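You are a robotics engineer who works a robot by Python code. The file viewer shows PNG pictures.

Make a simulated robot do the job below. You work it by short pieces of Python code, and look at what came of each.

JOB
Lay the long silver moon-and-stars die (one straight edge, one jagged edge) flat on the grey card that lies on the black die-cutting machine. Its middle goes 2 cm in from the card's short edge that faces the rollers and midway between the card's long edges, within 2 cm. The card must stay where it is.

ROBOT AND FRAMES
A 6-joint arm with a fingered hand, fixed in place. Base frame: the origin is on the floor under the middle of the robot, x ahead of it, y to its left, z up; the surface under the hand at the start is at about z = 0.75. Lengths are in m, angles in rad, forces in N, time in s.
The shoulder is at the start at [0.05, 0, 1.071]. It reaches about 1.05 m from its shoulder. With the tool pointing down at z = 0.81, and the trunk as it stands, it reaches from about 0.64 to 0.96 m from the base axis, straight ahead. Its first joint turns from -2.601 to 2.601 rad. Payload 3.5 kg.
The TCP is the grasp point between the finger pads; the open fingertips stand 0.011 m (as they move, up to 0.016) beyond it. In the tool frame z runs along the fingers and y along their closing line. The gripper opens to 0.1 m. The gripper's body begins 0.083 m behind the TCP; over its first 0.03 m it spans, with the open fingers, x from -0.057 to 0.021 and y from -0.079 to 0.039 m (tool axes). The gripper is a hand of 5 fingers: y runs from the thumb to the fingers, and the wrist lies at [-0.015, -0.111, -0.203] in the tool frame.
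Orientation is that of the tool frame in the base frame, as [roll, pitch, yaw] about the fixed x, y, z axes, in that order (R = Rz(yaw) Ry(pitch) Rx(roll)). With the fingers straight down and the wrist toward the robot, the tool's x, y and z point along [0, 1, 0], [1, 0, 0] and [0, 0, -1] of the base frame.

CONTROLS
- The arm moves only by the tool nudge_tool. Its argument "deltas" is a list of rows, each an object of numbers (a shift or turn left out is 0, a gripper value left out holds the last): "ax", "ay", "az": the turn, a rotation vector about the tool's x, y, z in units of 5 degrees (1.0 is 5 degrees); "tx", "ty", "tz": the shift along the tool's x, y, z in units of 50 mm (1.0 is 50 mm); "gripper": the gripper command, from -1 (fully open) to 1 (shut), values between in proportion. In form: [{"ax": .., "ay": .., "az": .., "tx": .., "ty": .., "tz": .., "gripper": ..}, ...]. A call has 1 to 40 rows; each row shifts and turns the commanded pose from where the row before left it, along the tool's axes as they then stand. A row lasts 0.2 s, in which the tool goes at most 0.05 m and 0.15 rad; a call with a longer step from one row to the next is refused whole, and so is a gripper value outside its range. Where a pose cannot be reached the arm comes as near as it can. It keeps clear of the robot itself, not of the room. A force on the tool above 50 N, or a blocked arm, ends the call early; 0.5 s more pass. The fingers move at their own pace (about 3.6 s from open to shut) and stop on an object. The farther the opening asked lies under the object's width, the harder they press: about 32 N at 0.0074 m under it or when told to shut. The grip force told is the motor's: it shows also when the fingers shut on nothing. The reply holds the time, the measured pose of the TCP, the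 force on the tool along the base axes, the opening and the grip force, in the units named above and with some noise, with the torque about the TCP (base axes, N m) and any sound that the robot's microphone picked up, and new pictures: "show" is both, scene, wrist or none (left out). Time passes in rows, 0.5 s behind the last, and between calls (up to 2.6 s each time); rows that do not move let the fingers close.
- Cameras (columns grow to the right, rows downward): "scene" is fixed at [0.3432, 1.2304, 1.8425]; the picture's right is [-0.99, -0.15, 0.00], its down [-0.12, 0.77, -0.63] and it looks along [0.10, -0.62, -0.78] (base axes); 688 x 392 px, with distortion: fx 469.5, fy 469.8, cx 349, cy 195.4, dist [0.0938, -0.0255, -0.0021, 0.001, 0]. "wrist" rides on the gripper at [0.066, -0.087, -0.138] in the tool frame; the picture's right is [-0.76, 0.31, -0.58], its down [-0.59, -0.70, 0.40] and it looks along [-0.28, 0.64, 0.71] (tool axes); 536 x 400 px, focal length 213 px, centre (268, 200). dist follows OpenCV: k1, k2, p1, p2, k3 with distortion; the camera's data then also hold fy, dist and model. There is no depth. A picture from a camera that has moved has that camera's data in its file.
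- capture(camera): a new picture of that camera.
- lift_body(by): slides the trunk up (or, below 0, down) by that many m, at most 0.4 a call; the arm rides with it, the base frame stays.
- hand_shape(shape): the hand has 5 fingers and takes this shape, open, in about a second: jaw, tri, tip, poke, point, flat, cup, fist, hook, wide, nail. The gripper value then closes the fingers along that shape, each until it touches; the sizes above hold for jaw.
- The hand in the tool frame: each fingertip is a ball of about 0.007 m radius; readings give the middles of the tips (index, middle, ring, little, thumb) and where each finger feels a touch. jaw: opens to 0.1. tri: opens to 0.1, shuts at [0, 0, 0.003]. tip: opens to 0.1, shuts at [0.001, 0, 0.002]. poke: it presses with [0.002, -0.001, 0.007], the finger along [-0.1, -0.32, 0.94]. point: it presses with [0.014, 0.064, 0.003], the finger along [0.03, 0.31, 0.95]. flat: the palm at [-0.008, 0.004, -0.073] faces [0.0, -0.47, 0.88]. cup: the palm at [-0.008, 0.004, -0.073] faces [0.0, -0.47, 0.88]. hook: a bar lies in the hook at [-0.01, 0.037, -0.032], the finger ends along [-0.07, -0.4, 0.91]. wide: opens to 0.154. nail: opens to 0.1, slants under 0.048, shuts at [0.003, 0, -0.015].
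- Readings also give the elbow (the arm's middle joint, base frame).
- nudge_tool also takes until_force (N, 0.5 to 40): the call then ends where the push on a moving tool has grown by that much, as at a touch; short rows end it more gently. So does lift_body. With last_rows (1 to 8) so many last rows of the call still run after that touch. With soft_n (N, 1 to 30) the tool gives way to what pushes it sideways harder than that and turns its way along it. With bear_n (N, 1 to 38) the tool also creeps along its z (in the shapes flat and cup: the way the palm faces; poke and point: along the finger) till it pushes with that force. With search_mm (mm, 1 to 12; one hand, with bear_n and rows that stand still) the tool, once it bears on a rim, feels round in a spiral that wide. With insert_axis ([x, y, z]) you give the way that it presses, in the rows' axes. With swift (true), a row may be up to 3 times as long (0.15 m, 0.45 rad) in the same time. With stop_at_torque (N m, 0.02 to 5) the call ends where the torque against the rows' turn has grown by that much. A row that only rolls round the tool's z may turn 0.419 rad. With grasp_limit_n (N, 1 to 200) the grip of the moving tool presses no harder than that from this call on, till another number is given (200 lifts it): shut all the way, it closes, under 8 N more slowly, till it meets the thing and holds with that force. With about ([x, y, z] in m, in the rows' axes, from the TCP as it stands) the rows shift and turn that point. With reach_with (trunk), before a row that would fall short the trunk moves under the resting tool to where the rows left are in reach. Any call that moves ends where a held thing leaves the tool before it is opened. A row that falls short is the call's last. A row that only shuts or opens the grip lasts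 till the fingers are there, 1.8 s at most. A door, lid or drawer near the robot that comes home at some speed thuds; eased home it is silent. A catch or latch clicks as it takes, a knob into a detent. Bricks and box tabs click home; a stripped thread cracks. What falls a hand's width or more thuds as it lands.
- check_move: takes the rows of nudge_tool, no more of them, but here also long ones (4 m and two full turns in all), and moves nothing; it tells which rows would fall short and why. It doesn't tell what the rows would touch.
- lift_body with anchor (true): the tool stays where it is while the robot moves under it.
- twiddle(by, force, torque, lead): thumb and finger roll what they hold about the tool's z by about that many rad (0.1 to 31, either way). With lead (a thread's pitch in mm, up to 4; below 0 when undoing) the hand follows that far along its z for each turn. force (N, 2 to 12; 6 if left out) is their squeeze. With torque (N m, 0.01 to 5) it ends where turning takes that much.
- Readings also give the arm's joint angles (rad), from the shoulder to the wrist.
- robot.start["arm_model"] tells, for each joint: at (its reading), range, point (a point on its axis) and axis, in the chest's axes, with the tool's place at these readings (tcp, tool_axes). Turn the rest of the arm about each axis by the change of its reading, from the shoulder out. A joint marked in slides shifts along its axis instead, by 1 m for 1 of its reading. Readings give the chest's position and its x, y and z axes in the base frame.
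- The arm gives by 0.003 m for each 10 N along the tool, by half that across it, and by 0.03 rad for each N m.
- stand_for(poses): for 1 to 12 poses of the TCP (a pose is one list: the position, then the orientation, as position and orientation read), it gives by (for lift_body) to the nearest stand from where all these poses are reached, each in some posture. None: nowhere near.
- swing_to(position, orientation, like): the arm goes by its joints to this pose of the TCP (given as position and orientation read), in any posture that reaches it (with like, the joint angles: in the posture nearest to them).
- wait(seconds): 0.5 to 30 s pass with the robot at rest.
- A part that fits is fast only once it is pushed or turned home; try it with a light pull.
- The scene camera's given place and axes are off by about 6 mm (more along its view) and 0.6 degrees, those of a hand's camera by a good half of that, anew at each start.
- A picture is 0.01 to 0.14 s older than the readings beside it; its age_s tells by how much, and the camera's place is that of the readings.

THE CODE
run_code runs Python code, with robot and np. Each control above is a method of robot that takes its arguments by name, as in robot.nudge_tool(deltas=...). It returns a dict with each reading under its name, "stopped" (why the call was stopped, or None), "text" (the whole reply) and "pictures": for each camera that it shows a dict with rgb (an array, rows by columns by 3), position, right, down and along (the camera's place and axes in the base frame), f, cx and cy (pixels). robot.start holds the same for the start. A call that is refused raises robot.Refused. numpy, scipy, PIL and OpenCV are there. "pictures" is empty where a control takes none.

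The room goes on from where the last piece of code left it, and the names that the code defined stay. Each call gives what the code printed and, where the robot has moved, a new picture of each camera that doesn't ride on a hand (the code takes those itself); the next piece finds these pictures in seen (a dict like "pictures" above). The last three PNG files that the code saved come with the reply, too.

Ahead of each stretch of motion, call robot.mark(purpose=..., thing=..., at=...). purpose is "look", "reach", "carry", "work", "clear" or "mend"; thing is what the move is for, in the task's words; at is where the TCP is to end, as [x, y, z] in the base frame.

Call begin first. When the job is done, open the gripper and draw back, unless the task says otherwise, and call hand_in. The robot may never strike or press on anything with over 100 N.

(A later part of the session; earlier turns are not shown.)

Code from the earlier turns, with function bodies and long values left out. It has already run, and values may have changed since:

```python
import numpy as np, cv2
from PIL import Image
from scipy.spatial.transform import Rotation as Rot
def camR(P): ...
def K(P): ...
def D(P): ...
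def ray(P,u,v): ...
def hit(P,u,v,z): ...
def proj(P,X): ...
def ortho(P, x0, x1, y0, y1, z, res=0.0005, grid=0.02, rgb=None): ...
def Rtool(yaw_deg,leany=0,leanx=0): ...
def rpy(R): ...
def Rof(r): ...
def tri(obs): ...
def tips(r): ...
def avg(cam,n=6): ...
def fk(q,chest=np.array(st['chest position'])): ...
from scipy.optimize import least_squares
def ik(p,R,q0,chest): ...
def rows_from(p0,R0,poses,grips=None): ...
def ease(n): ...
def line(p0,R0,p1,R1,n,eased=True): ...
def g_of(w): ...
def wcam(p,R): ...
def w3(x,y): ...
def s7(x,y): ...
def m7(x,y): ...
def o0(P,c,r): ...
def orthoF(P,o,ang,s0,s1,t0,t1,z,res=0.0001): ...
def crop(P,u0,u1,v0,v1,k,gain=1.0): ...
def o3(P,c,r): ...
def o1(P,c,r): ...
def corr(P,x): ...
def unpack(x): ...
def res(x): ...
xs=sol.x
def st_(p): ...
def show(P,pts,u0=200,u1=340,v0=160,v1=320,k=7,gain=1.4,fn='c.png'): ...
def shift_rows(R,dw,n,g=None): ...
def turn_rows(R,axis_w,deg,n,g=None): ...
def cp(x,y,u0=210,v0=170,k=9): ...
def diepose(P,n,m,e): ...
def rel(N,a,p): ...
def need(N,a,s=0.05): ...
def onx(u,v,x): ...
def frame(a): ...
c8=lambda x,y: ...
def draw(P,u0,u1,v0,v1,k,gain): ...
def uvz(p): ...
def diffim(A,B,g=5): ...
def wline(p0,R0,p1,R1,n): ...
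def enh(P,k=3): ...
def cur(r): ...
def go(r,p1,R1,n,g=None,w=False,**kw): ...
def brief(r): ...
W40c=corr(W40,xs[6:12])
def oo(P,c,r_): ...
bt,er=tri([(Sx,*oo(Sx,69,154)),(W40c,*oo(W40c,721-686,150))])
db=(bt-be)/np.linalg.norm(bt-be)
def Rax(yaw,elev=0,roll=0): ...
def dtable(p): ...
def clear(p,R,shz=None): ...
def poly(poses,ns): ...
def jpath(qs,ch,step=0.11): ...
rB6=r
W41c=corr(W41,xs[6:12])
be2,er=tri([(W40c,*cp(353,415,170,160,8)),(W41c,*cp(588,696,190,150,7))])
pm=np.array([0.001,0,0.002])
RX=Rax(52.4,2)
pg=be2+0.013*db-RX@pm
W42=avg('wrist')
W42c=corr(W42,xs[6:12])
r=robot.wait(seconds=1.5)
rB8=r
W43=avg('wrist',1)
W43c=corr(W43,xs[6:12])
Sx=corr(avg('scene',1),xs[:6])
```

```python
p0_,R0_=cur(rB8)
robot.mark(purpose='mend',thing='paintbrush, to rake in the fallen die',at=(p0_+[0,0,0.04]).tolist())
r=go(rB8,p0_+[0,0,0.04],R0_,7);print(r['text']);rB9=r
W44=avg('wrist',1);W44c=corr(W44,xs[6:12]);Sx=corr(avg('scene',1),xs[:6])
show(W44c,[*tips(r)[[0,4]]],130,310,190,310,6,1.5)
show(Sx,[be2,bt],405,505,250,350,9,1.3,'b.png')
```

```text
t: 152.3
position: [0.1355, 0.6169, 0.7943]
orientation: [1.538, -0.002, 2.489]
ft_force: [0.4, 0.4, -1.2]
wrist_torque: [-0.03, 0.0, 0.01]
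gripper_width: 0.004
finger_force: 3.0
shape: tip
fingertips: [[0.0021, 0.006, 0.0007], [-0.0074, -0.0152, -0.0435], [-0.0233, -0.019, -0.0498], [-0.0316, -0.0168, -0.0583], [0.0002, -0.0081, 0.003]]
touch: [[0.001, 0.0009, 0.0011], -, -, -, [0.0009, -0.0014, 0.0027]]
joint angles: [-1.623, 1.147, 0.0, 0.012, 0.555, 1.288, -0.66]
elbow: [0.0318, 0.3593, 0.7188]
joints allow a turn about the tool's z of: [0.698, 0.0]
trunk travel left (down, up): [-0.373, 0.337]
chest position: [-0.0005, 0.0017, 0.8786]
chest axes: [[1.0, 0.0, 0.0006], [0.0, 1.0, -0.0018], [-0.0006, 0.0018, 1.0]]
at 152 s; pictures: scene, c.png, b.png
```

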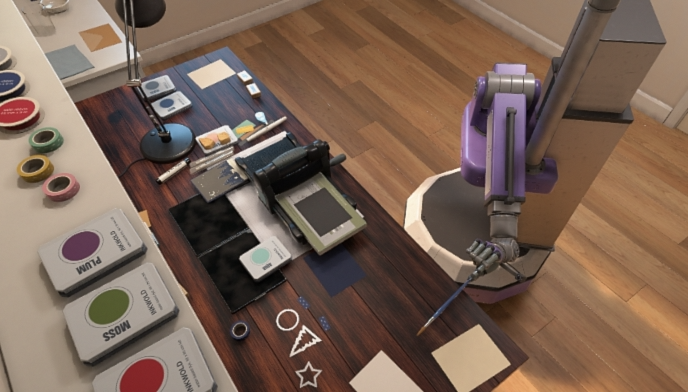

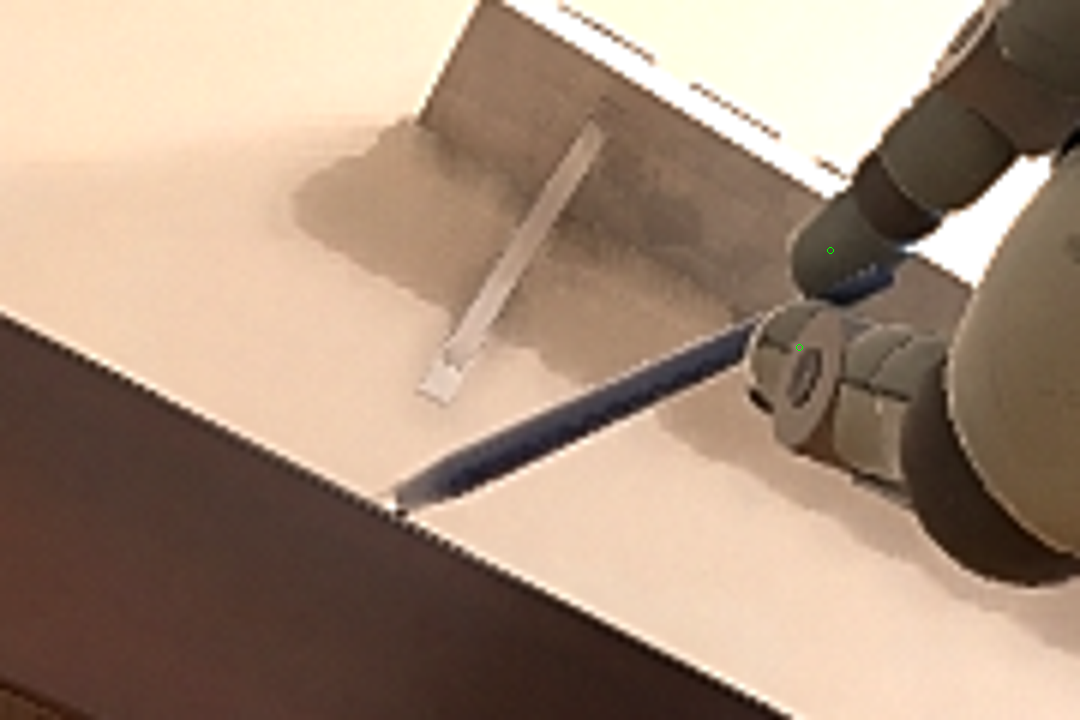

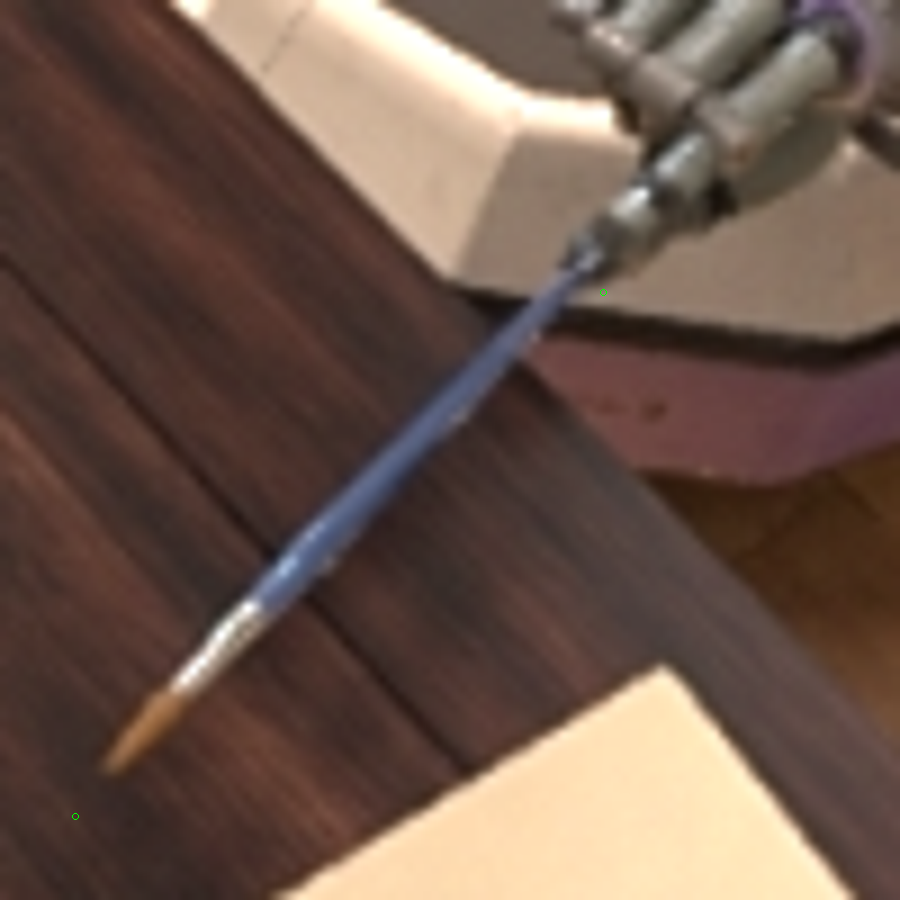

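```python
Lb=0.213;gp=np.array([0.001,-0.0003,0.002])
def tip_on_ray(P,uv,r,far=True):
    p,R=cur(r);c=p+R@gp;o=np.array(P['position']);d=ray(P,*uv);b=d@(c-o);q=b*b-((c-o)@(c-o)-Lb**2)
    X_=o+d*(b+(1 if far else -1)*np.sqrt(max(q,0)));return X_,R.T@(X_-p)
print(tip_on_ray(Sx,cp(107,772,405,250,9),rB9,False))
TB=np.array([0.003,-0.008,0.215])
def clearB(p,R,shz):
    d=[min(dtable(p+R@(TB*s)),(p+R@(TB*s))[2])-.004 for s in np.linspace(0,1,10)]
    return min(min(d),clear(p,R,shz))
q0=np.array(rB9['joint angles']);ch=np.array(rB9['chest position']);chL=ch+[0,0,-0.373]
q1=[-1.64,1.155,0,0.012,-0.5,1.36,0.58]
P1=jpath([q0,q1],ch,0.06);print(len(P1),np.round([clearB(p,R,ch[2]) for p,R in P1],3))
print('down',min(clearB(P1[-1][0]+[0,0,-d],P1[-1][1],ch[2]-d) for d in np.linspace(0,.373,20)))
q2=[-1.65,1.25,0,0.012,-0.1,0.5,0.1];q3=[-1.64,1.55,0,0.012,0,-0.95,0];q4=[-1.25,1.53,0,0.03,0,-0.85,0];q5=[-1.22,1.22,0,0.26,0,0.30,0]
P2=jpath([q1,q2,q3,q4,q5],chL,0.075);print(len(P2),np.round([clearB(p,R,chL[2]) for p,R in P2],3))
print(P2[-1][0],P2[-1][0]+P2[-1][1]@TB)
rows1=rows_from(*fk(q0,ch)[:2],P1);rows2=rows_from(*fk(q1,chL)[:2],P2)
print(robot.check_move(deltas=rows1)['text'][:300])
```

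```text
(array([0.2612259 , 0.79130902, 0.79780031]), array([ 0.00602583, -0.00356083,  0.21491573]))
23 [0.023 0.028 0.034 0.041 0.049 0.058 0.067 0.078 0.088 0.1   0.111 0.119
 0.127 0.139 0.145 0.15  0.155 0.16  0.165 0.165 0.165 0.165 0.165]
down 0.165103449651082
48 [0.211 0.201 0.187 0.172 0.157 0.142 0.128 0.116 0.107 0.1   0.095 0.093
 0.09  0.087 0.083 0.08  0.077 0.076 0.076 0.077 0.077 0.083 0.075 0.07
 0.068 0.068 0.069 0.07  0.07  0.069 0.069 0.069 0.068 0.068 0.068 0.068
 0.065 0.061 0.057 0.054 0.052 0.051 0.051 0.053 0.055 0.057 0.059 0.06 ]
[0.35154165 0.87200839 0.20778001] [0.4037198  1.02321867 0.06386721]
every row is in reach
fingertips at the last pose, as now bent (base frame): [[-0.125, 0.574, 0.819], [-0.09, 0.551, 0.793], [-0.074, 0.557, 0.789], [-0.062, 0.556, 0.791], [-0.126, 0.579, 0.805]]
at 152 s; pictures: scene
```

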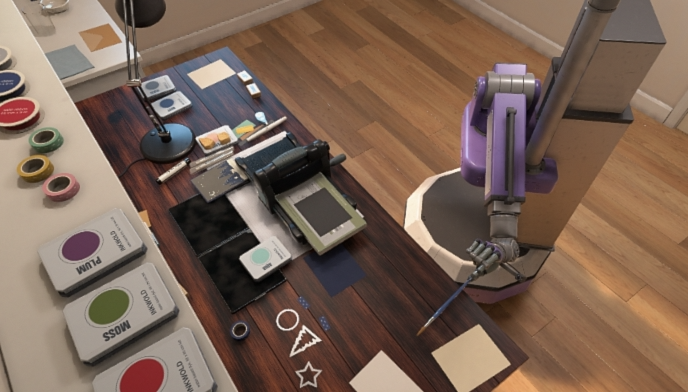

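```python
q1=[-1.64,1.17,0,0.012,-0.3,1.18,0.38]
P1=jpath([q0,q1],ch,0.05);print(np.round([clearB(p,R,ch[2]) for p,R in P1],3))
dn_=min(clearB(P1[-1][0]+[0,0,-d],P1[-1][1],ch[2]-d) for d in np.linspace(0,.373,20));print(dn_);assert dn_>0.06
rows1=rows_from(*fk(q0,ch)[:2],P1)
assert 'every row' in robot.check_move(deltas=rows1)['text']
robot.mark(purpose='mend',thing='fallen long silver moon-and-stars die',at=[0.35,0.87,0.21])
r=robot.nudge_tool(deltas=rows1);brief(r);assert not r['stopped']
r=robot.lift_body(by=-0.373);print(r['text']);rC1=r
chL=np.array(r['chest position'])
P2=jpath([q1,q2,q3,q4,q5],chL,0.075);rows2=rows_from(*fk(q1,chL)[:2],P2);print(len(rows2),min(clearB(p,R,chL[2]) for p,R in P2))
print(robot.check_move(deltas=rows2[:40])['text'][:400])
W45=avg('wrist',2);Image.fromarray(W45['rgb']).resize((536*2,800),Image.BICUBIC).save('w.png')
```

```text
[0.023 0.027 0.032 0.038 0.045 0.053 0.061 0.069 0.079 0.084 0.088 0.091
 0.096 0.105 0.114 0.125 0.134 0.138 0.141 0.143]
0.12657833402139732
{'t': 156.7, 'position': [-0.079, 0.6223, 0.811], 'ft_force': [0.1, 0.8, 0.5], 'gripper_width': 0.004, 'finger_force': 3.6, 'touch': [[0.0007, 0.0007, 0.0011], None, None, None, [0.0015, -0.0022, 0.0032]], 'joint angles': [-1.641, 1.168, 0.0, 0.014, -0.302, 1.182, 0.377]}
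t: 161.8
position: [-0.0778, 0.6233, 0.4391]
orientation: [1.493, -0.003, -2.693]
ft_force: [0.9, -0.3, -0.7]
wrist_torque: [-0.02, -0.01, -0.02]
gripper_width: 0.004
finger_force: 3.9
shape: tip
fingertips: [[0.0021, 0.006, 0.0007], [-0.0074, -0.0152, -0.0435], [-0.0231, -0.0196, -0.0509], [-0.0322, -0.0166, -0.059], [0.0002, -0.0081, 0.003]]
touch: [[0.0014, 0.001, 0.0008], -, -, -, [0.0013, -0.0024, 0.0028]]
joint angles: [-1.639, 1.169, 0.0, 0.014, -0.302, 1.178, 0.38]
elbow: [0.0281, 0.3617, 0.3515]
trunk travel left (down, up): [0.0, 0.71]
chest position: [0.0002, 0.001, 0.5065]
chest axes: [[1.0, 0.0, 0.0007], [0.0, 1.0, -0.0019], [-0.0007, 0.0019, 1.0]]
45 0.05192405593351371
every row is in reach
fingertips at the last pose, as now bent (base frame): [[0.314, 0.798, 0.243], [0.309, 0.756, 0.269], [0.321, 0.744, 0.274], [0.329, 0.739, 0.282], [0.312, 0.787, 0.234]]
at 162 s; pictures: scene, w.png
```

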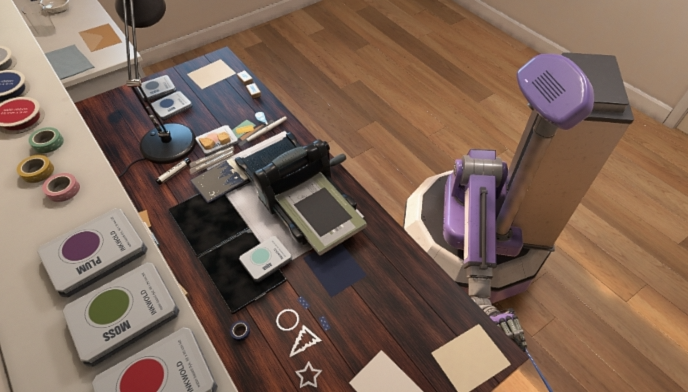

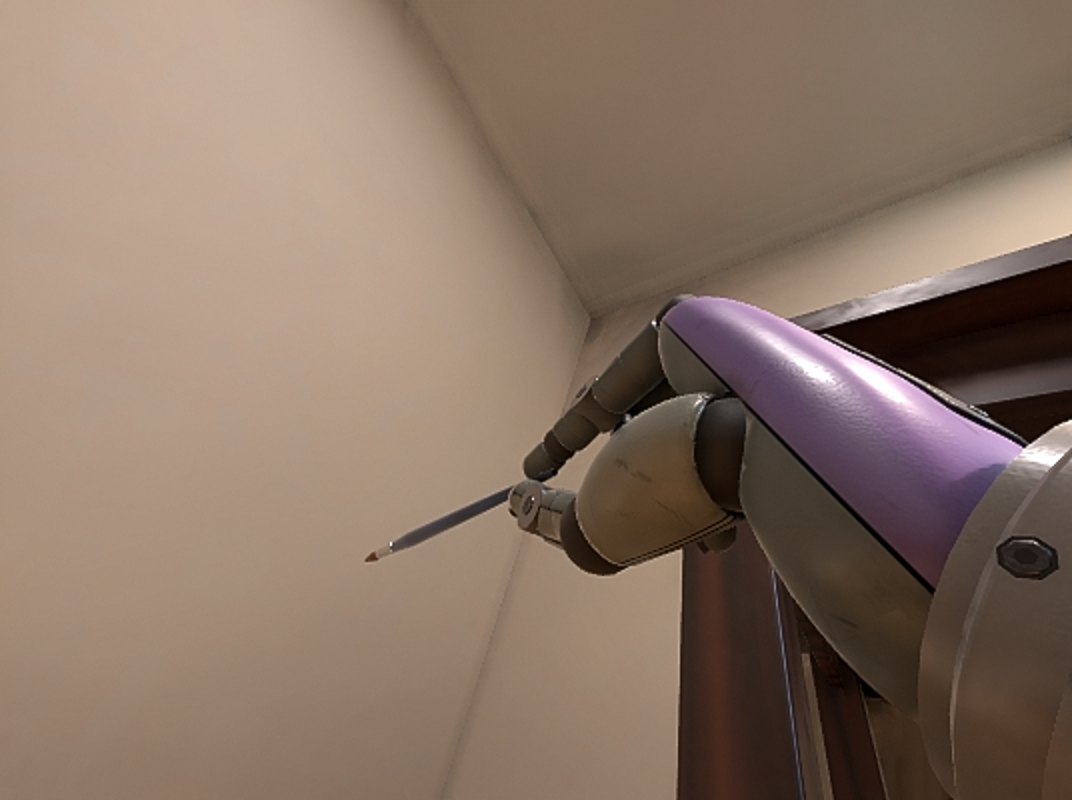

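```python
n3=len(jpath([q1,q2,q3,q4],chL,0.075))
r=robot.nudge_tool(deltas=rows2[:n3]);brief(r);assert not r['stopped']
W46=avg('wrist',3);W46c=corr(W46,xs[6:12]);rC2=r
assert 'every row' in robot.check_move(deltas=rows2[n3:])['text']
r=robot.nudge_tool(deltas=rows2[n3:]);brief(r);rC3=r
W47=avg('wrist',6);W47c=corr(W47,xs[6:12])
gam=lambda P,g=0.6:(255*(P['rgb']/255.)**g).astype(np.uint8)
Image.fromarray(gam(W47,.8)).resize((536*2,800),Image.BICUBIC).save('w.png')
ortho(W47c,0.33,0.56,0.99,1.22,0.0,0.0003,0.02,rgb=gam(W47)).save('o2.png')
Image.fromarray(crop(dict(rgb=gam(W47)),130,230,250,330,11,1)).save('c.png')
```

```text
{'t': 169.5, 'position': [0.233, 0.6023, 0.2841], 'ft_force': [-0.8, 0.3, -0.5], 'gripper_width': 0.0063, 'finger_force': 3.9, 'touch': [[0.0017, 0.0016, 0.0023], None, None, None, [0.0009, -0.003, 0.0019]], 'joint angles': [-1.251, 1.529, 0.0, 0.031, -0.002, -0.848, 0.0]}
{'t': 172.4, 'position': [0.3543, 0.8715, 0.2028], 'ft_force': [-0.1, 0.0, 0.5], 'gripper_width': 0.0, 'finger_force': 4.5, 'touch': [[0.002, -0.0004, 0.002], None, None, None, [0.0011, -0.0024, 0.0035]], 'joint angles': [-1.22, 1.218, 0.0, 0.262, 0.0, 0.305, -0.003]}
at 172 s; pictures: scene, w.png, o2.png, c.png
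```

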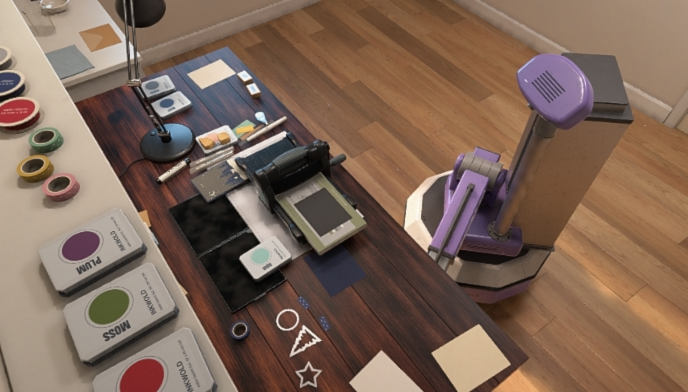

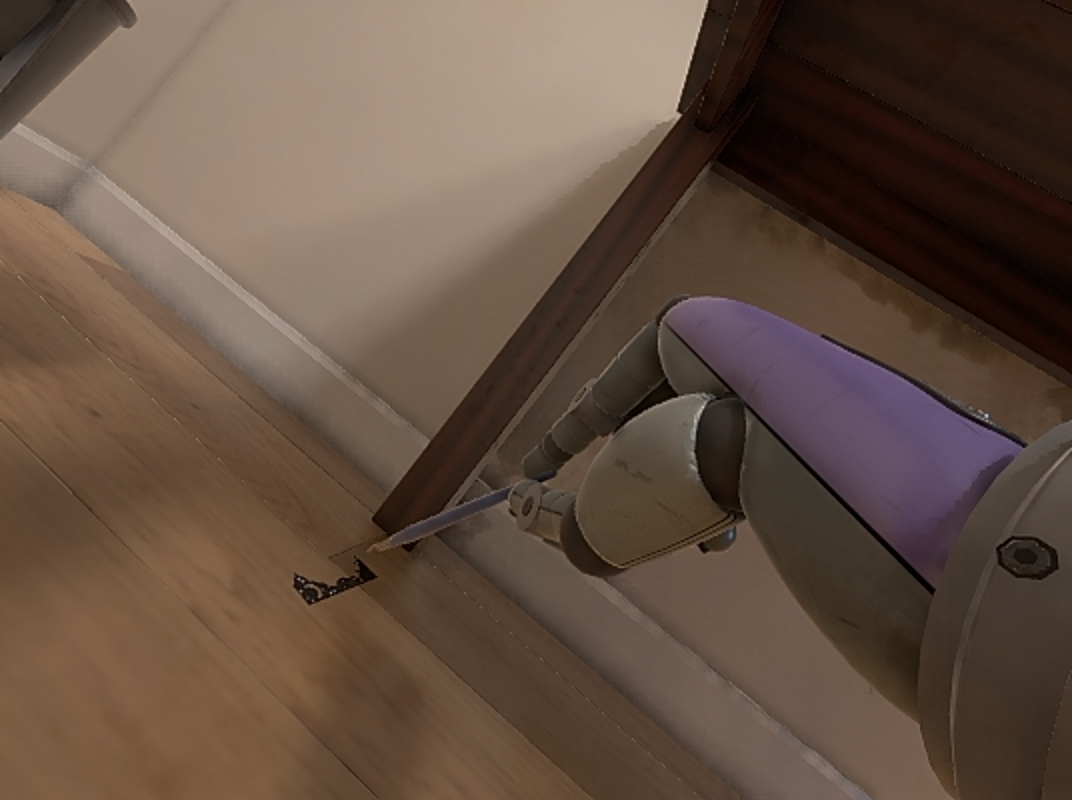

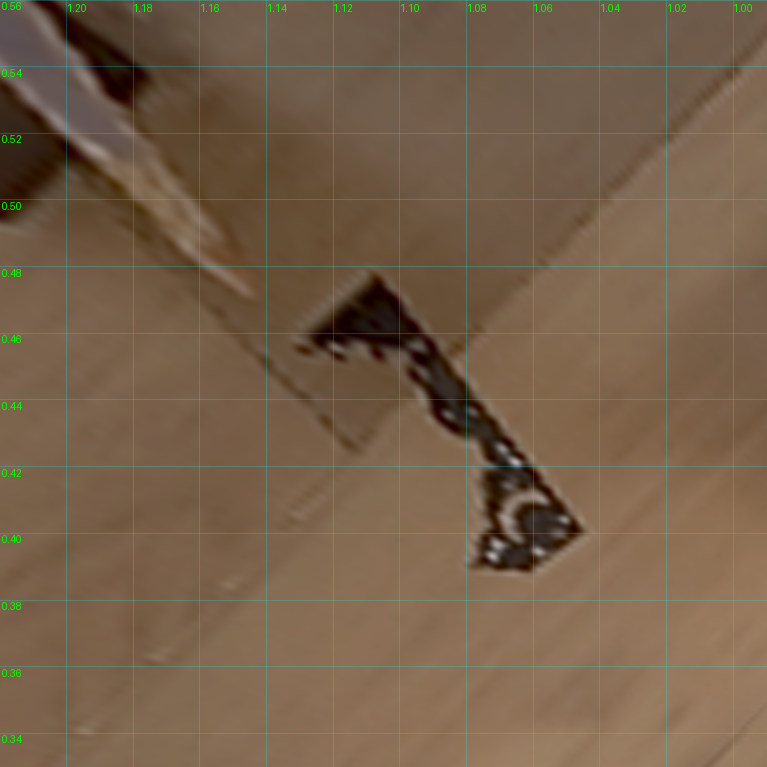

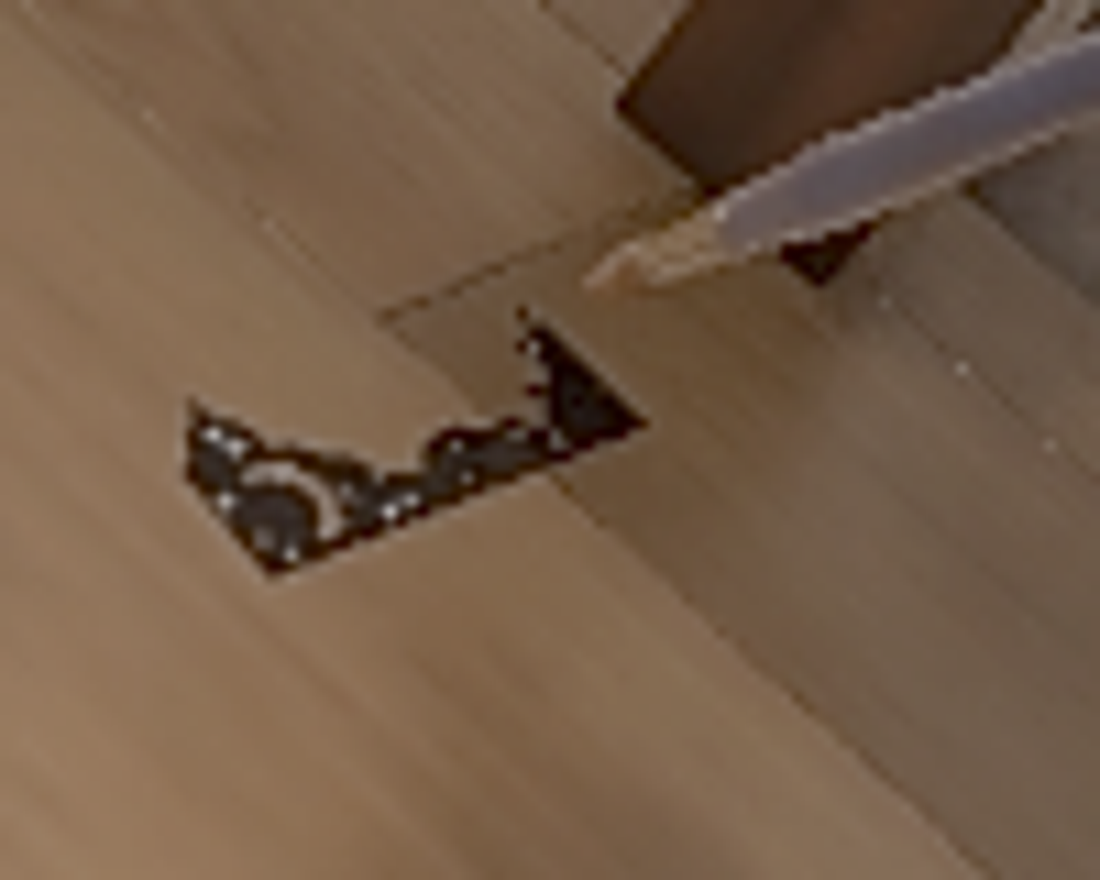

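```python
c11=lambda x,y:cp(x,y,130,250,11)
tw,TB=tip_on_ray(W47c,c11(581,289),rC3);print(tw,TB)
sh=np.array([0.049,0.0,0])
def rad(p): return np.hypot(p[0]-.049,p[1])
for nm,px in (('N',(270,582)),('F',(652,424)),('M',(189,393))):
    p=hit(W47c,*c11(*px),0.0005);print(nm,p.round(4),rad(p))
qc=np.array(rC3['joint angles']);pf,Rf,_=fk(qc,chL);pc_,Rc_=cur(rC3);print(pc_-pf,Rot.from_matrix(Rc_@Rf.T).as_rotvec())
off=(pc_+Rc_@TB)-(pf+Rf@TB);print(off)
def tipq(q): p,R,_=fk(q,chL);return p+R@TB+off
from scipy.optimize import brentq
for q6 in (0.1,0.2,0.3,0.35,0.4):
    f=lambda q2_:tipq([-1.24,q2_,0,0.3316,0,q6,0])[2]
    q2_=brentq(f,0.9,1.4);p=tipq([-1.24,q2_,0,0.3316,0,q6,0]);print(q6,q2_,p.round(4),rad(p))
```

```text
[0.40244053 1.02878188 0.06427731] [ 0.00982803 -0.00135672  0.21481435]
N [4.0020e-01 1.0435e+00 5.0000e-04] 1.1009897439136411
F [4.7800e-01 1.1068e+00 5.0000e-04] 1.1870738755174137
M [3.8940e-01 1.0795e+00 5.0000e-04] 1.1319280909369456
[ 0.00144848 -0.00118252 -0.00443827] [-0.00208606 -0.00081332 -0.00217751]
[ 0.00190385 -0.00157563 -0.00472776]
0.1 1.2498487086744958 [0.3932 1.0704 0.    ] 1.1243614968530753
0.2 1.2177250210605695 [0.3956 1.0773 0.    ] 1.1316994314967683
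0.3 1.184446515152588 [0.397  1.0814 0.    ] 1.1359668821589537
0.35 1.1674019069697312 [ 0.3973  1.0823 -0.    ] 1.1369464627072425
0.4 1.150100157132531 [0.3974 1.0825 0.    ] 1.1371558816048846
at 172 s; pictures: none, as the robot has not moved
```

```python
def qfor(az,z,slide=0.3305,q6=0.37):
    def f(x):
        p=tipq([x[0],x[1],0,slide,0,q6,0]);return [np.arctan2(p[1],p[0]-.049)-az,p[2]-z]
    x=least_squares(f,[-1.24,1.17]).x;return np.array([x[0],x[1],0,slide,0,q6,0])
az=np.arctan2(1.080,0.404-.049)
qa=qfor(az,0.006);print(qa,tipq(qa))
qcmd=np.array(q5)
rows=rows_from(*fk(qcmd,chL)[:2],jpath([qcmd,qa],chL,0.0));rows=rows_from(*fk(qcmd,chL)[:2],[(lambda f:(f[0],Rot.from_matrix(f[1]).as_matrix()))(fk(qcmd+(qa-qcmd)*s,chL)) for s in ease(7)])
c=robot.check_move(deltas=rows)['text'];print(c[:200]);assert 'every row' in c
robot.mark(purpose='mend',thing='fallen long silver moon-and-stars die',at=fk(qa,chL)[0].tolist())
r=robot.nudge_tool(deltas=rows);brief(r);qcmd=qa;rC4=r
def look(r,n=6,u0=140,v0=235,w=90,h=72,k=12,pts=None):
    P=corr(avg('wrist',n),xs[6:12]);Q=dict(P);Q['rgb']=np.clip((gam(P).astype(float)-25)*1.6,0,255).astype(np.uint8)
    p,R=cur(r);show(Q,[p+R@TB]+(pts or []),u0,u0+w,v0,v0+h,k,1.0);print('tip',(p+R@TB).round(4),rad(p+R@TB));return P
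W48=look(r)
```

```text
[-1.23381244  1.16539718  0.          0.3305      0.          0.37
  0.        ] [0.40453694 1.0816335  0.006     ]
every row is in reach
fingertips at the last pose, as now bent (base frame): [[0.358, 0.929, 0.147], [0.352, 0.881, 0.159], [0.363, 0.867, 0.161], [0.37, 0.86, 0.167], [0.357, 0.92, 0.134]]
{'t': 174.3, 'position': [0.3581, 0.922, 0.145], 'ft_force': [-0.4, -0.3, -0.5], 'gripper_width': 0.0, 'finger_force': 4.3, 'touch': [[0.0024, 0.0003, 0.0012], None, None, None, [0.0012, -0.0029, 0.0032]], 'joint angles': [-1.236, 1.168, 0.0, 0.33, 0.019, 0.367, -0.024]}
tip [0.4057 1.0809 0.0081] 1.1381954046253335
at 174 s; pictures: scene, c.png
```

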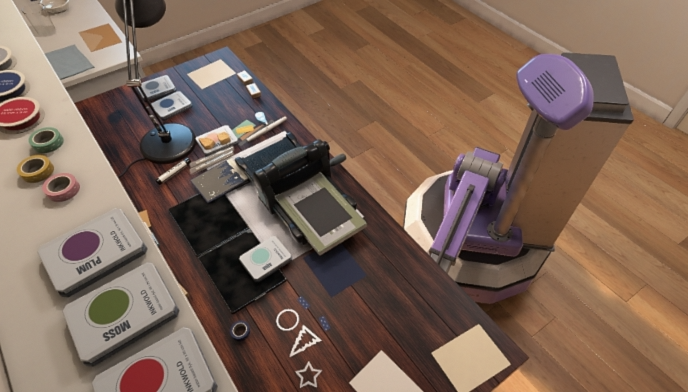

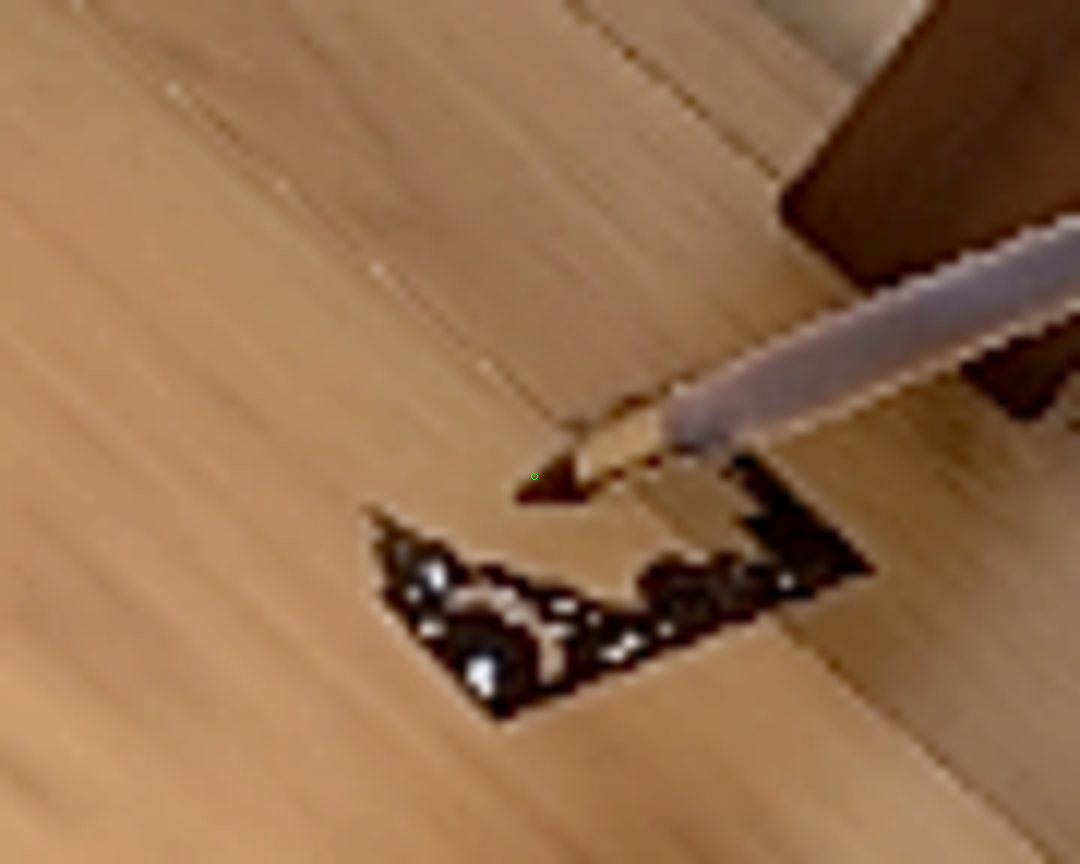

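```python
def fkR(q): p,R,_=fk(q,chL);return p,Rot.from_matrix(R).as_matrix()
def goq(qs,**kw):
    global qcmd
    rows=rows_from(*fkR(qcmd),[fkR(q) for q in qs]);c=robot.check_move(deltas=rows)['text'];assert 'every row' in c,c
    r=robot.nudge_tool(deltas=rows,**kw);qcmd=np.array(qs[-1]);brief(r);return r
c12=lambda x,y:cp(x,y,140,235,12)
print(tip_on_ray(W48,c12(510,498),rC4))
r=goq([qfor(az,z) for z in (0.002,-0.002,-0.005,-0.008)]);rC5=r
W49=look(r)
```

```text
(array([0.40367252, 1.07907426, 0.00536195]), array([ 0.01112185, -0.00496291,  0.21470826]))
{'t': 175.5, 'position': [0.3568, 0.9198, 0.1298], 'ft_force': [-0.3, -0.3, 0.3], 'gripper_width': 0.0, 'finger_force': 4.4, 'touch': [[0.0021, 0.0012, 0.0028], None, None, None, [0.0011, -0.0029, 0.0038]], 'joint angles': [-1.234, 1.152, 0.0, 0.332, 0.017, 0.377, -0.016]}
tip [ 0.4025  1.0786 -0.0078] 1.1350274752606333
at 176 s; pictures: scene, c.png
```

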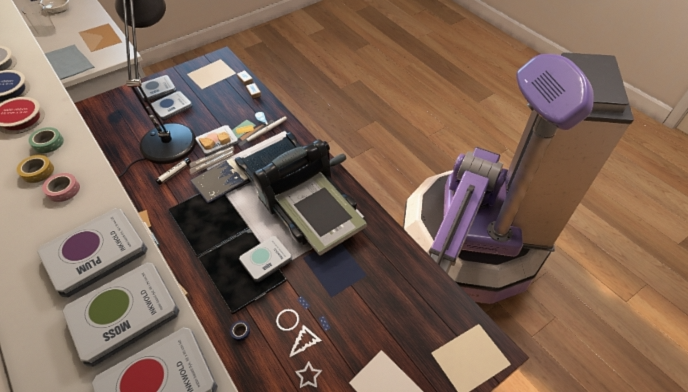

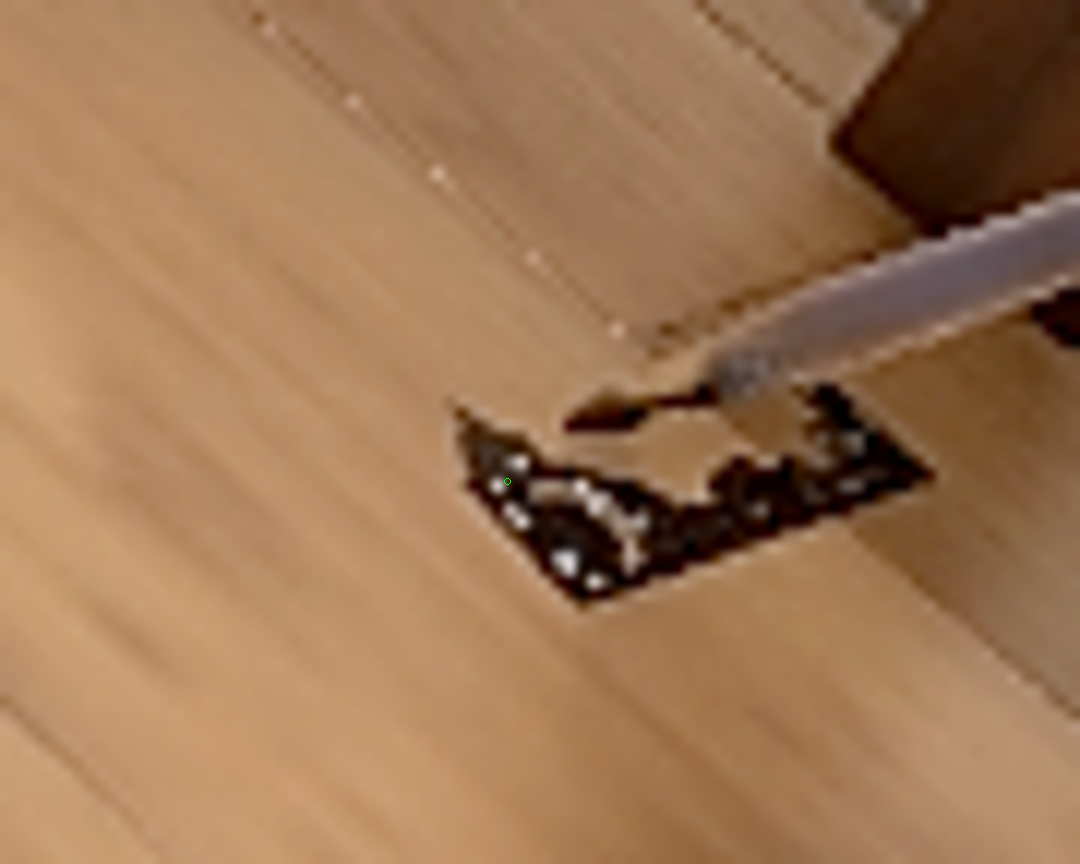

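```python
print(tip_on_ray(W49,c12(563,428),rC5))
Rc_=Rof(rC5)
r=robot.nudge_tool(deltas=shift_rows(Rc_,0.004*frame(243)[0],9));brief(r);rC6=r
W50=look(r)
```

```text
(array([ 4.06677763e-01,  1.08299371e+00, -1.01765402e-03]), array([0.00737072, 0.00744802, 0.21476368]))
{'t': 177.7, 'position': [0.341, 0.886, 0.1303], 'ft_force': [-0.2, 0.2, -0.2], 'gripper_width': 0.0, 'finger_force': 3.5, 'touch': [[0.0024, 0.0014, 0.0021], None, None, None, [0.002, -0.0032, 0.003]], 'joint angles': [-1.241, 1.133, 0.0, 0.298, 0.031, 0.396, -0.028]}
tip [ 0.3867  1.0448 -0.0073] 1.0979968877955881
at 178 s; pictures: scene, c.png
```

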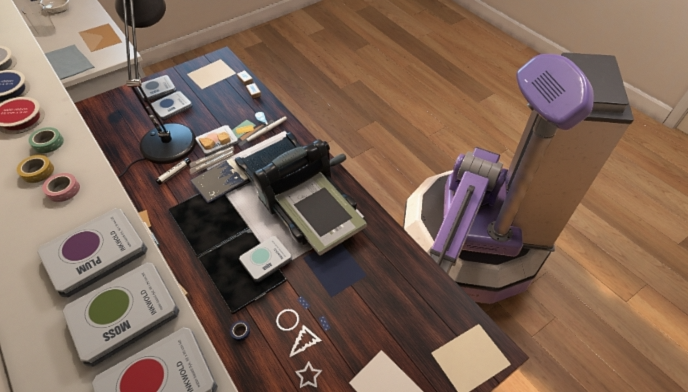

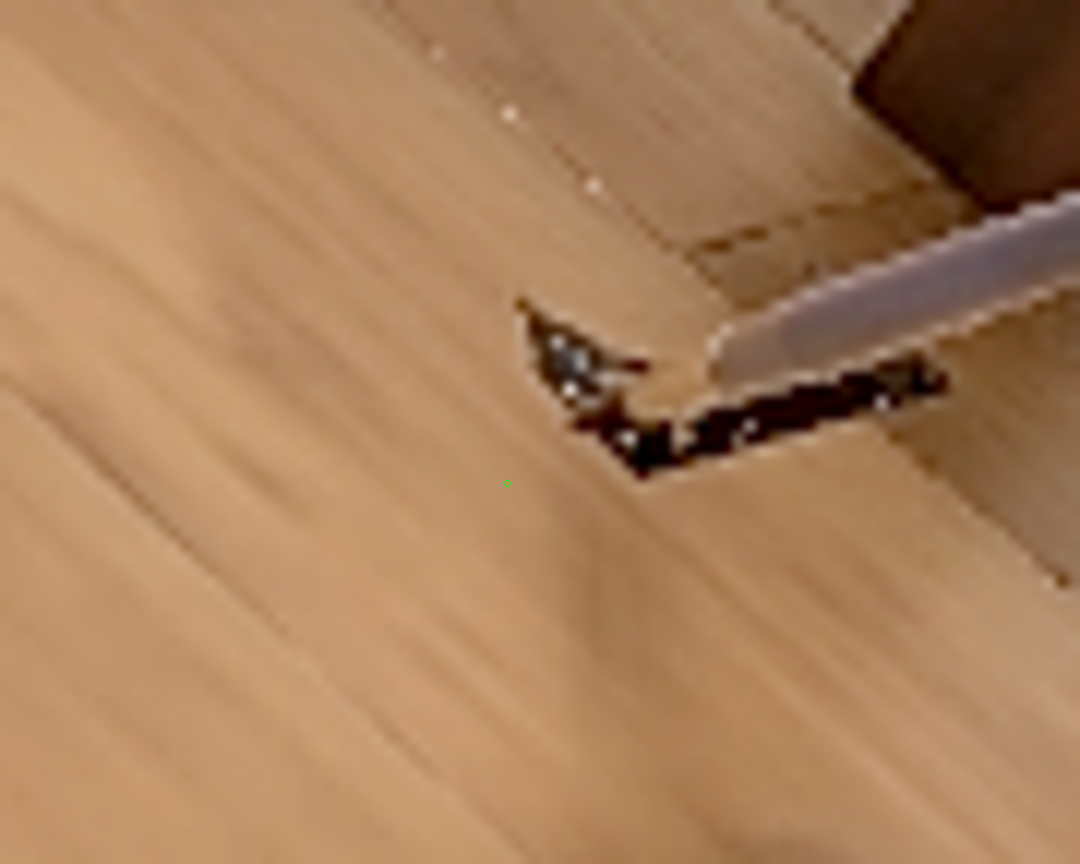

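```python
def dp(P,N_,F_,M_,c=c12):
    o=[hit(P,*c(*px),0.0005) for px in (N_,F_,M_)];print([p[:2].round(4).tolist() for p in o],np.degrees(np.arctan2(*(o[1]-o[0])[[1,0]])).round(1),np.linalg.norm(o[1]-o[0]).round(4));return o
dp(W48,(497,725),(878,571),(364,506));dp(W49,(582,609),(940,475),(452,399));dp(W50,(641,481),(950,385),(515,295))
print(tip_on_ray(W50,c12(564,428),rC6))
Image.fromarray(np.hstack([np.array(ortho(P,0.36,0.50,1.01,1.15,0.0005,0.0003,0.02,rgb=gam(P))) for P in (W48,W49,W50)])).save('o2.png')
```

```text
[[0.3985, 1.0417], [0.475, 1.1028], [0.3862, 1.0753]] 38.6 0.0979
[[0.3998, 1.0425], [0.4777, 1.1062], [0.3884, 1.0773]] 39.3 0.1006
[[0.4003, 1.0415], [0.4768, 1.1048], [0.3882, 1.0772]] 39.6 0.0993
(array([ 3.90951244e-01,  1.04927544e+00, -3.86798782e-04]), array([0.00732889, 0.00761364, 0.21475883]))
at 178 s; pictures: o2.png
```

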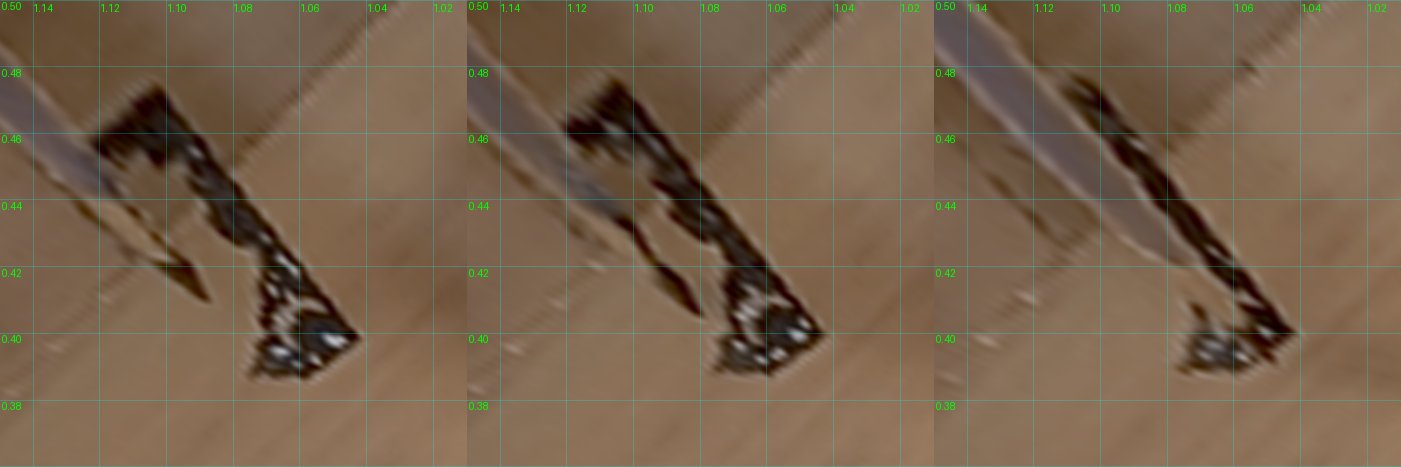

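```python
Image.fromarray(np.hstack([crop(dict(rgb=gam(P,.8)),165,290,220,300,6,1.3) for P in (W45,W46)])).save('a.png')
def TBd(deg): d=np.radians(deg);return gp+Lb*np.array([0.03,np.sin(d),np.cos(d)])/np.hypot(1,.03)
for deg in (2,10,15,20):
    TB=TBd(deg)
    for q6 in (-0.1,0.0,0.1,0.2,0.3):
        q=qfor(az,0,0.331,q6);p,R=fkR(q);print(deg,q6,round(rad(tipq(q)),4),'elev',np.degrees(np.arcsin(-(R@(TB-gp))[2]/Lb)).round(1))
```

```text
2 -0.1 1.1049 elev 55.8
2 0.0 1.1178 elev 51.8
2 0.1 1.1277 elev 47.9
2 0.2 1.1344 elev 44.0
2 0.3 1.1381 elev 40.2
10 -0.1 1.1202 elev 48.8
10 0.0 1.1312 elev 44.8
10 0.1 1.1391 elev 40.9
10 0.2 1.1438 elev 37.1
10 0.3 1.1455 elev 33.4
15 -0.1 1.128 elev 44.4
15 0.0 1.1377 elev 40.5
15 0.1 1.1443 elev 36.7
15 0.2 1.1478 elev 32.9
15 0.3 1.1482 elev 29.2
20 -0.1 1.1344 elev 40.1
20 0.0 1.1429 elev 36.2
20 0.1 1.1482 elev 32.4
20 0.2 1.1504 elev 28.7
20 0.3 1.1494 elev 25.0
at 178 s; pictures: a.png
```

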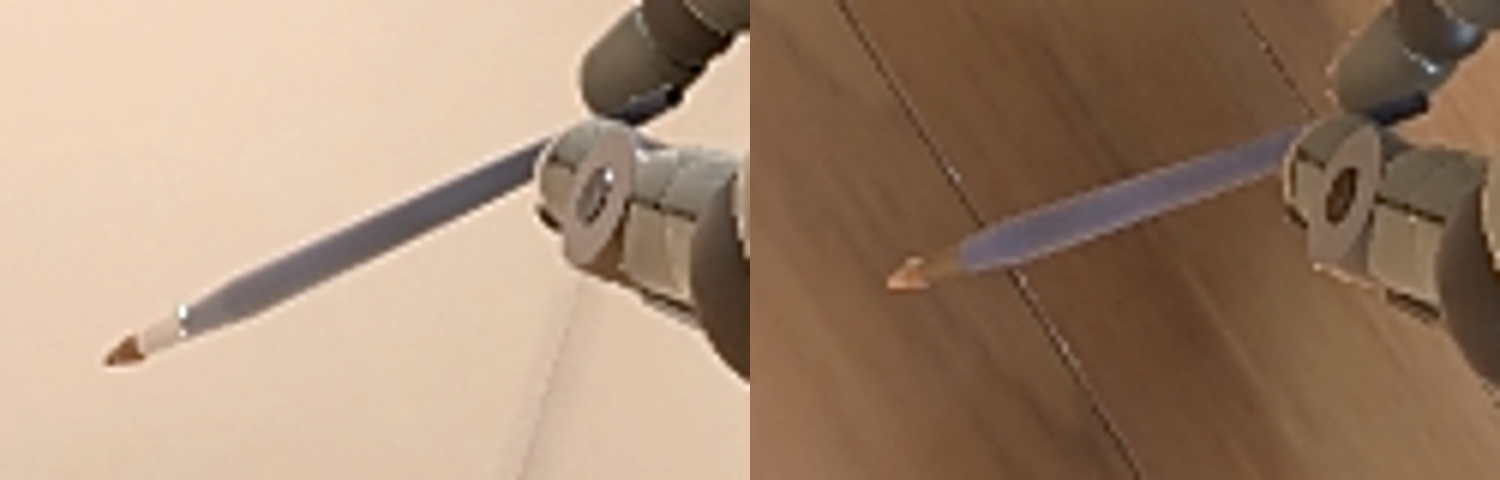

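```python
pcm,Rcm=fkR(qcmd);pcm=pcm+0.036*frame(243)[0]
def gop(poses,**kw):
    global pcm,Rcm
    rows=rows_from(pcm,Rcm,poses);c=robot.check_move(deltas=rows)['text'];assert 'every row' in c,c
    r=robot.nudge_tool(deltas=rows,**kw);pcm,Rcm=poses[-1];brief(r);return r
az=np.arctan2(1.080,0.405-.049)
TB=TBd(-1);ph=fkR(qfor(az,0.007))
poses=[(pcm+[0,0,0.015],Rcm)]+line(pcm+[0,0,0.015],Rcm,*ph,3)
for deg,q6 in ((0,.37),(2,.34),(5,.23),(8,.16),(11,.10),(13,.07),(15,.04)):
    TB=TBd(deg);q=qfor(az,0,0.3305,q6);poses.append(fkR(q));print(rad(tipq(q)))
r=gop(poses);rC7=r
W51=look(r,u0=160,v0=210)
```

```text
1.1362905676512922
1.1382076396622653
1.13905058711979
1.1395429230957148
1.1396895992433096
1.1400531653466037
1.140213595083617
{'t': 180.3, 'position': [0.3568, 0.9245, 0.1349], 'ft_force': [-0.3, -0.6, -0.2], 'gripper_width': 0.0, 'finger_force': 3.6, 'touch': [[0.0016, 0.0011, 0.003], None, None, None, [0.0012, -0.0026, 0.0003]], 'joint angles': [-1.236, 1.232, 0.0, 0.33, 0.113, 0.042, -0.113]}
tip [ 0.4056  1.0832 -0.0015] 1.1403795776514911
at 180 s; pictures: scene, c.png
```

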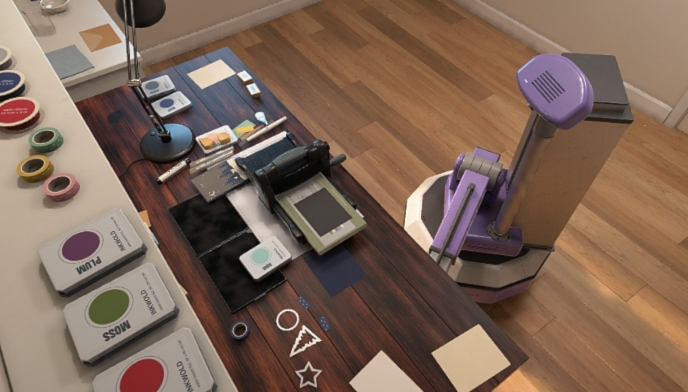

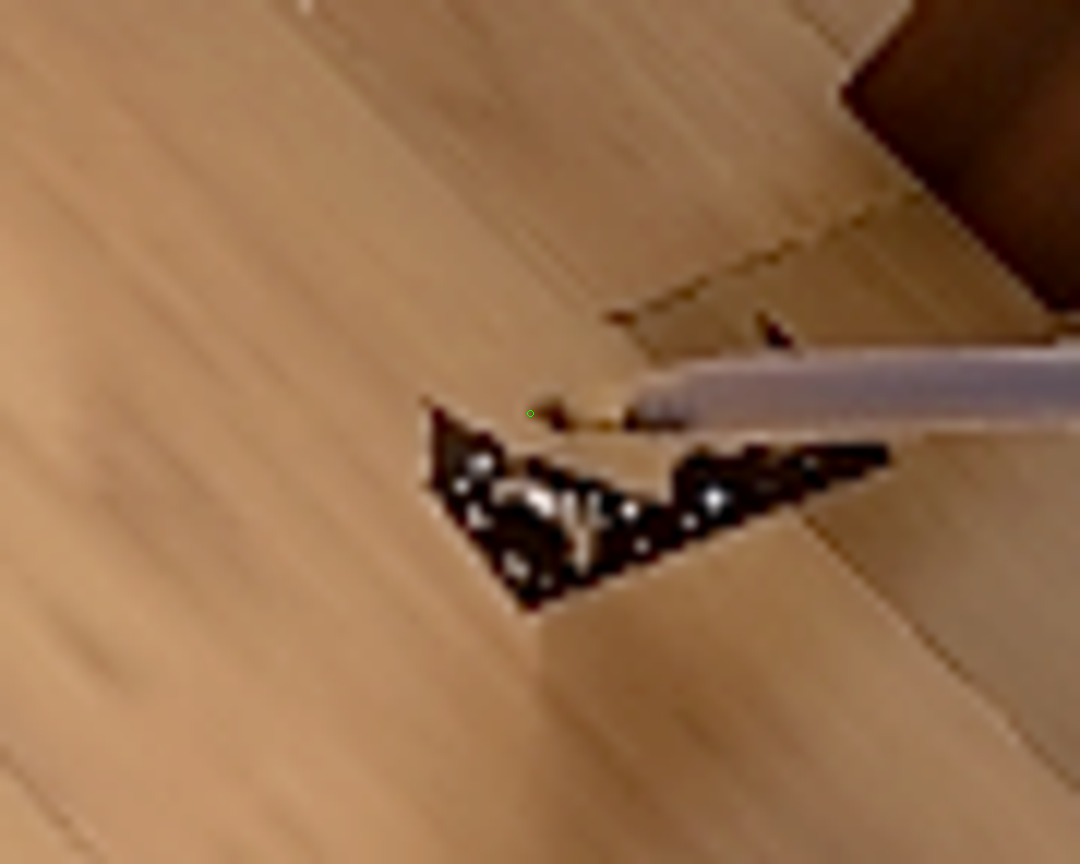

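```python
r=gop([(pcm+0.0025*(i+1)*frame(255)[0],Rcm) for i in range(9)]);rC8=r
W52=look(r,u0=160,v0=210)
Image.fromarray(np.hstack([np.array(ortho(P,0.36,0.50,1.01,1.15,0.0005,0.0003,0.02,rgb=gam(P))) for P in (W51,W52)])).save('o2.png')
```

```text
{'t': 182.5, 'position': [0.3515, 0.9034, 0.138], 'ft_force': [1.0, 0.2, -0.2], 'gripper_width': 0.0, 'finger_force': 4.5, 'touch': [[0.0017, 0.0014, 0.0033], None, None, None, [0.0015, -0.0032, 0.0015]], 'joint angles': [-1.234, 1.225, 0.0, 0.309, 0.08, 0.049, -0.082]}
tip [0.4006 1.062  0.0016] 1.118682067319472
at 182 s; pictures: scene, c.png, o2.png
```

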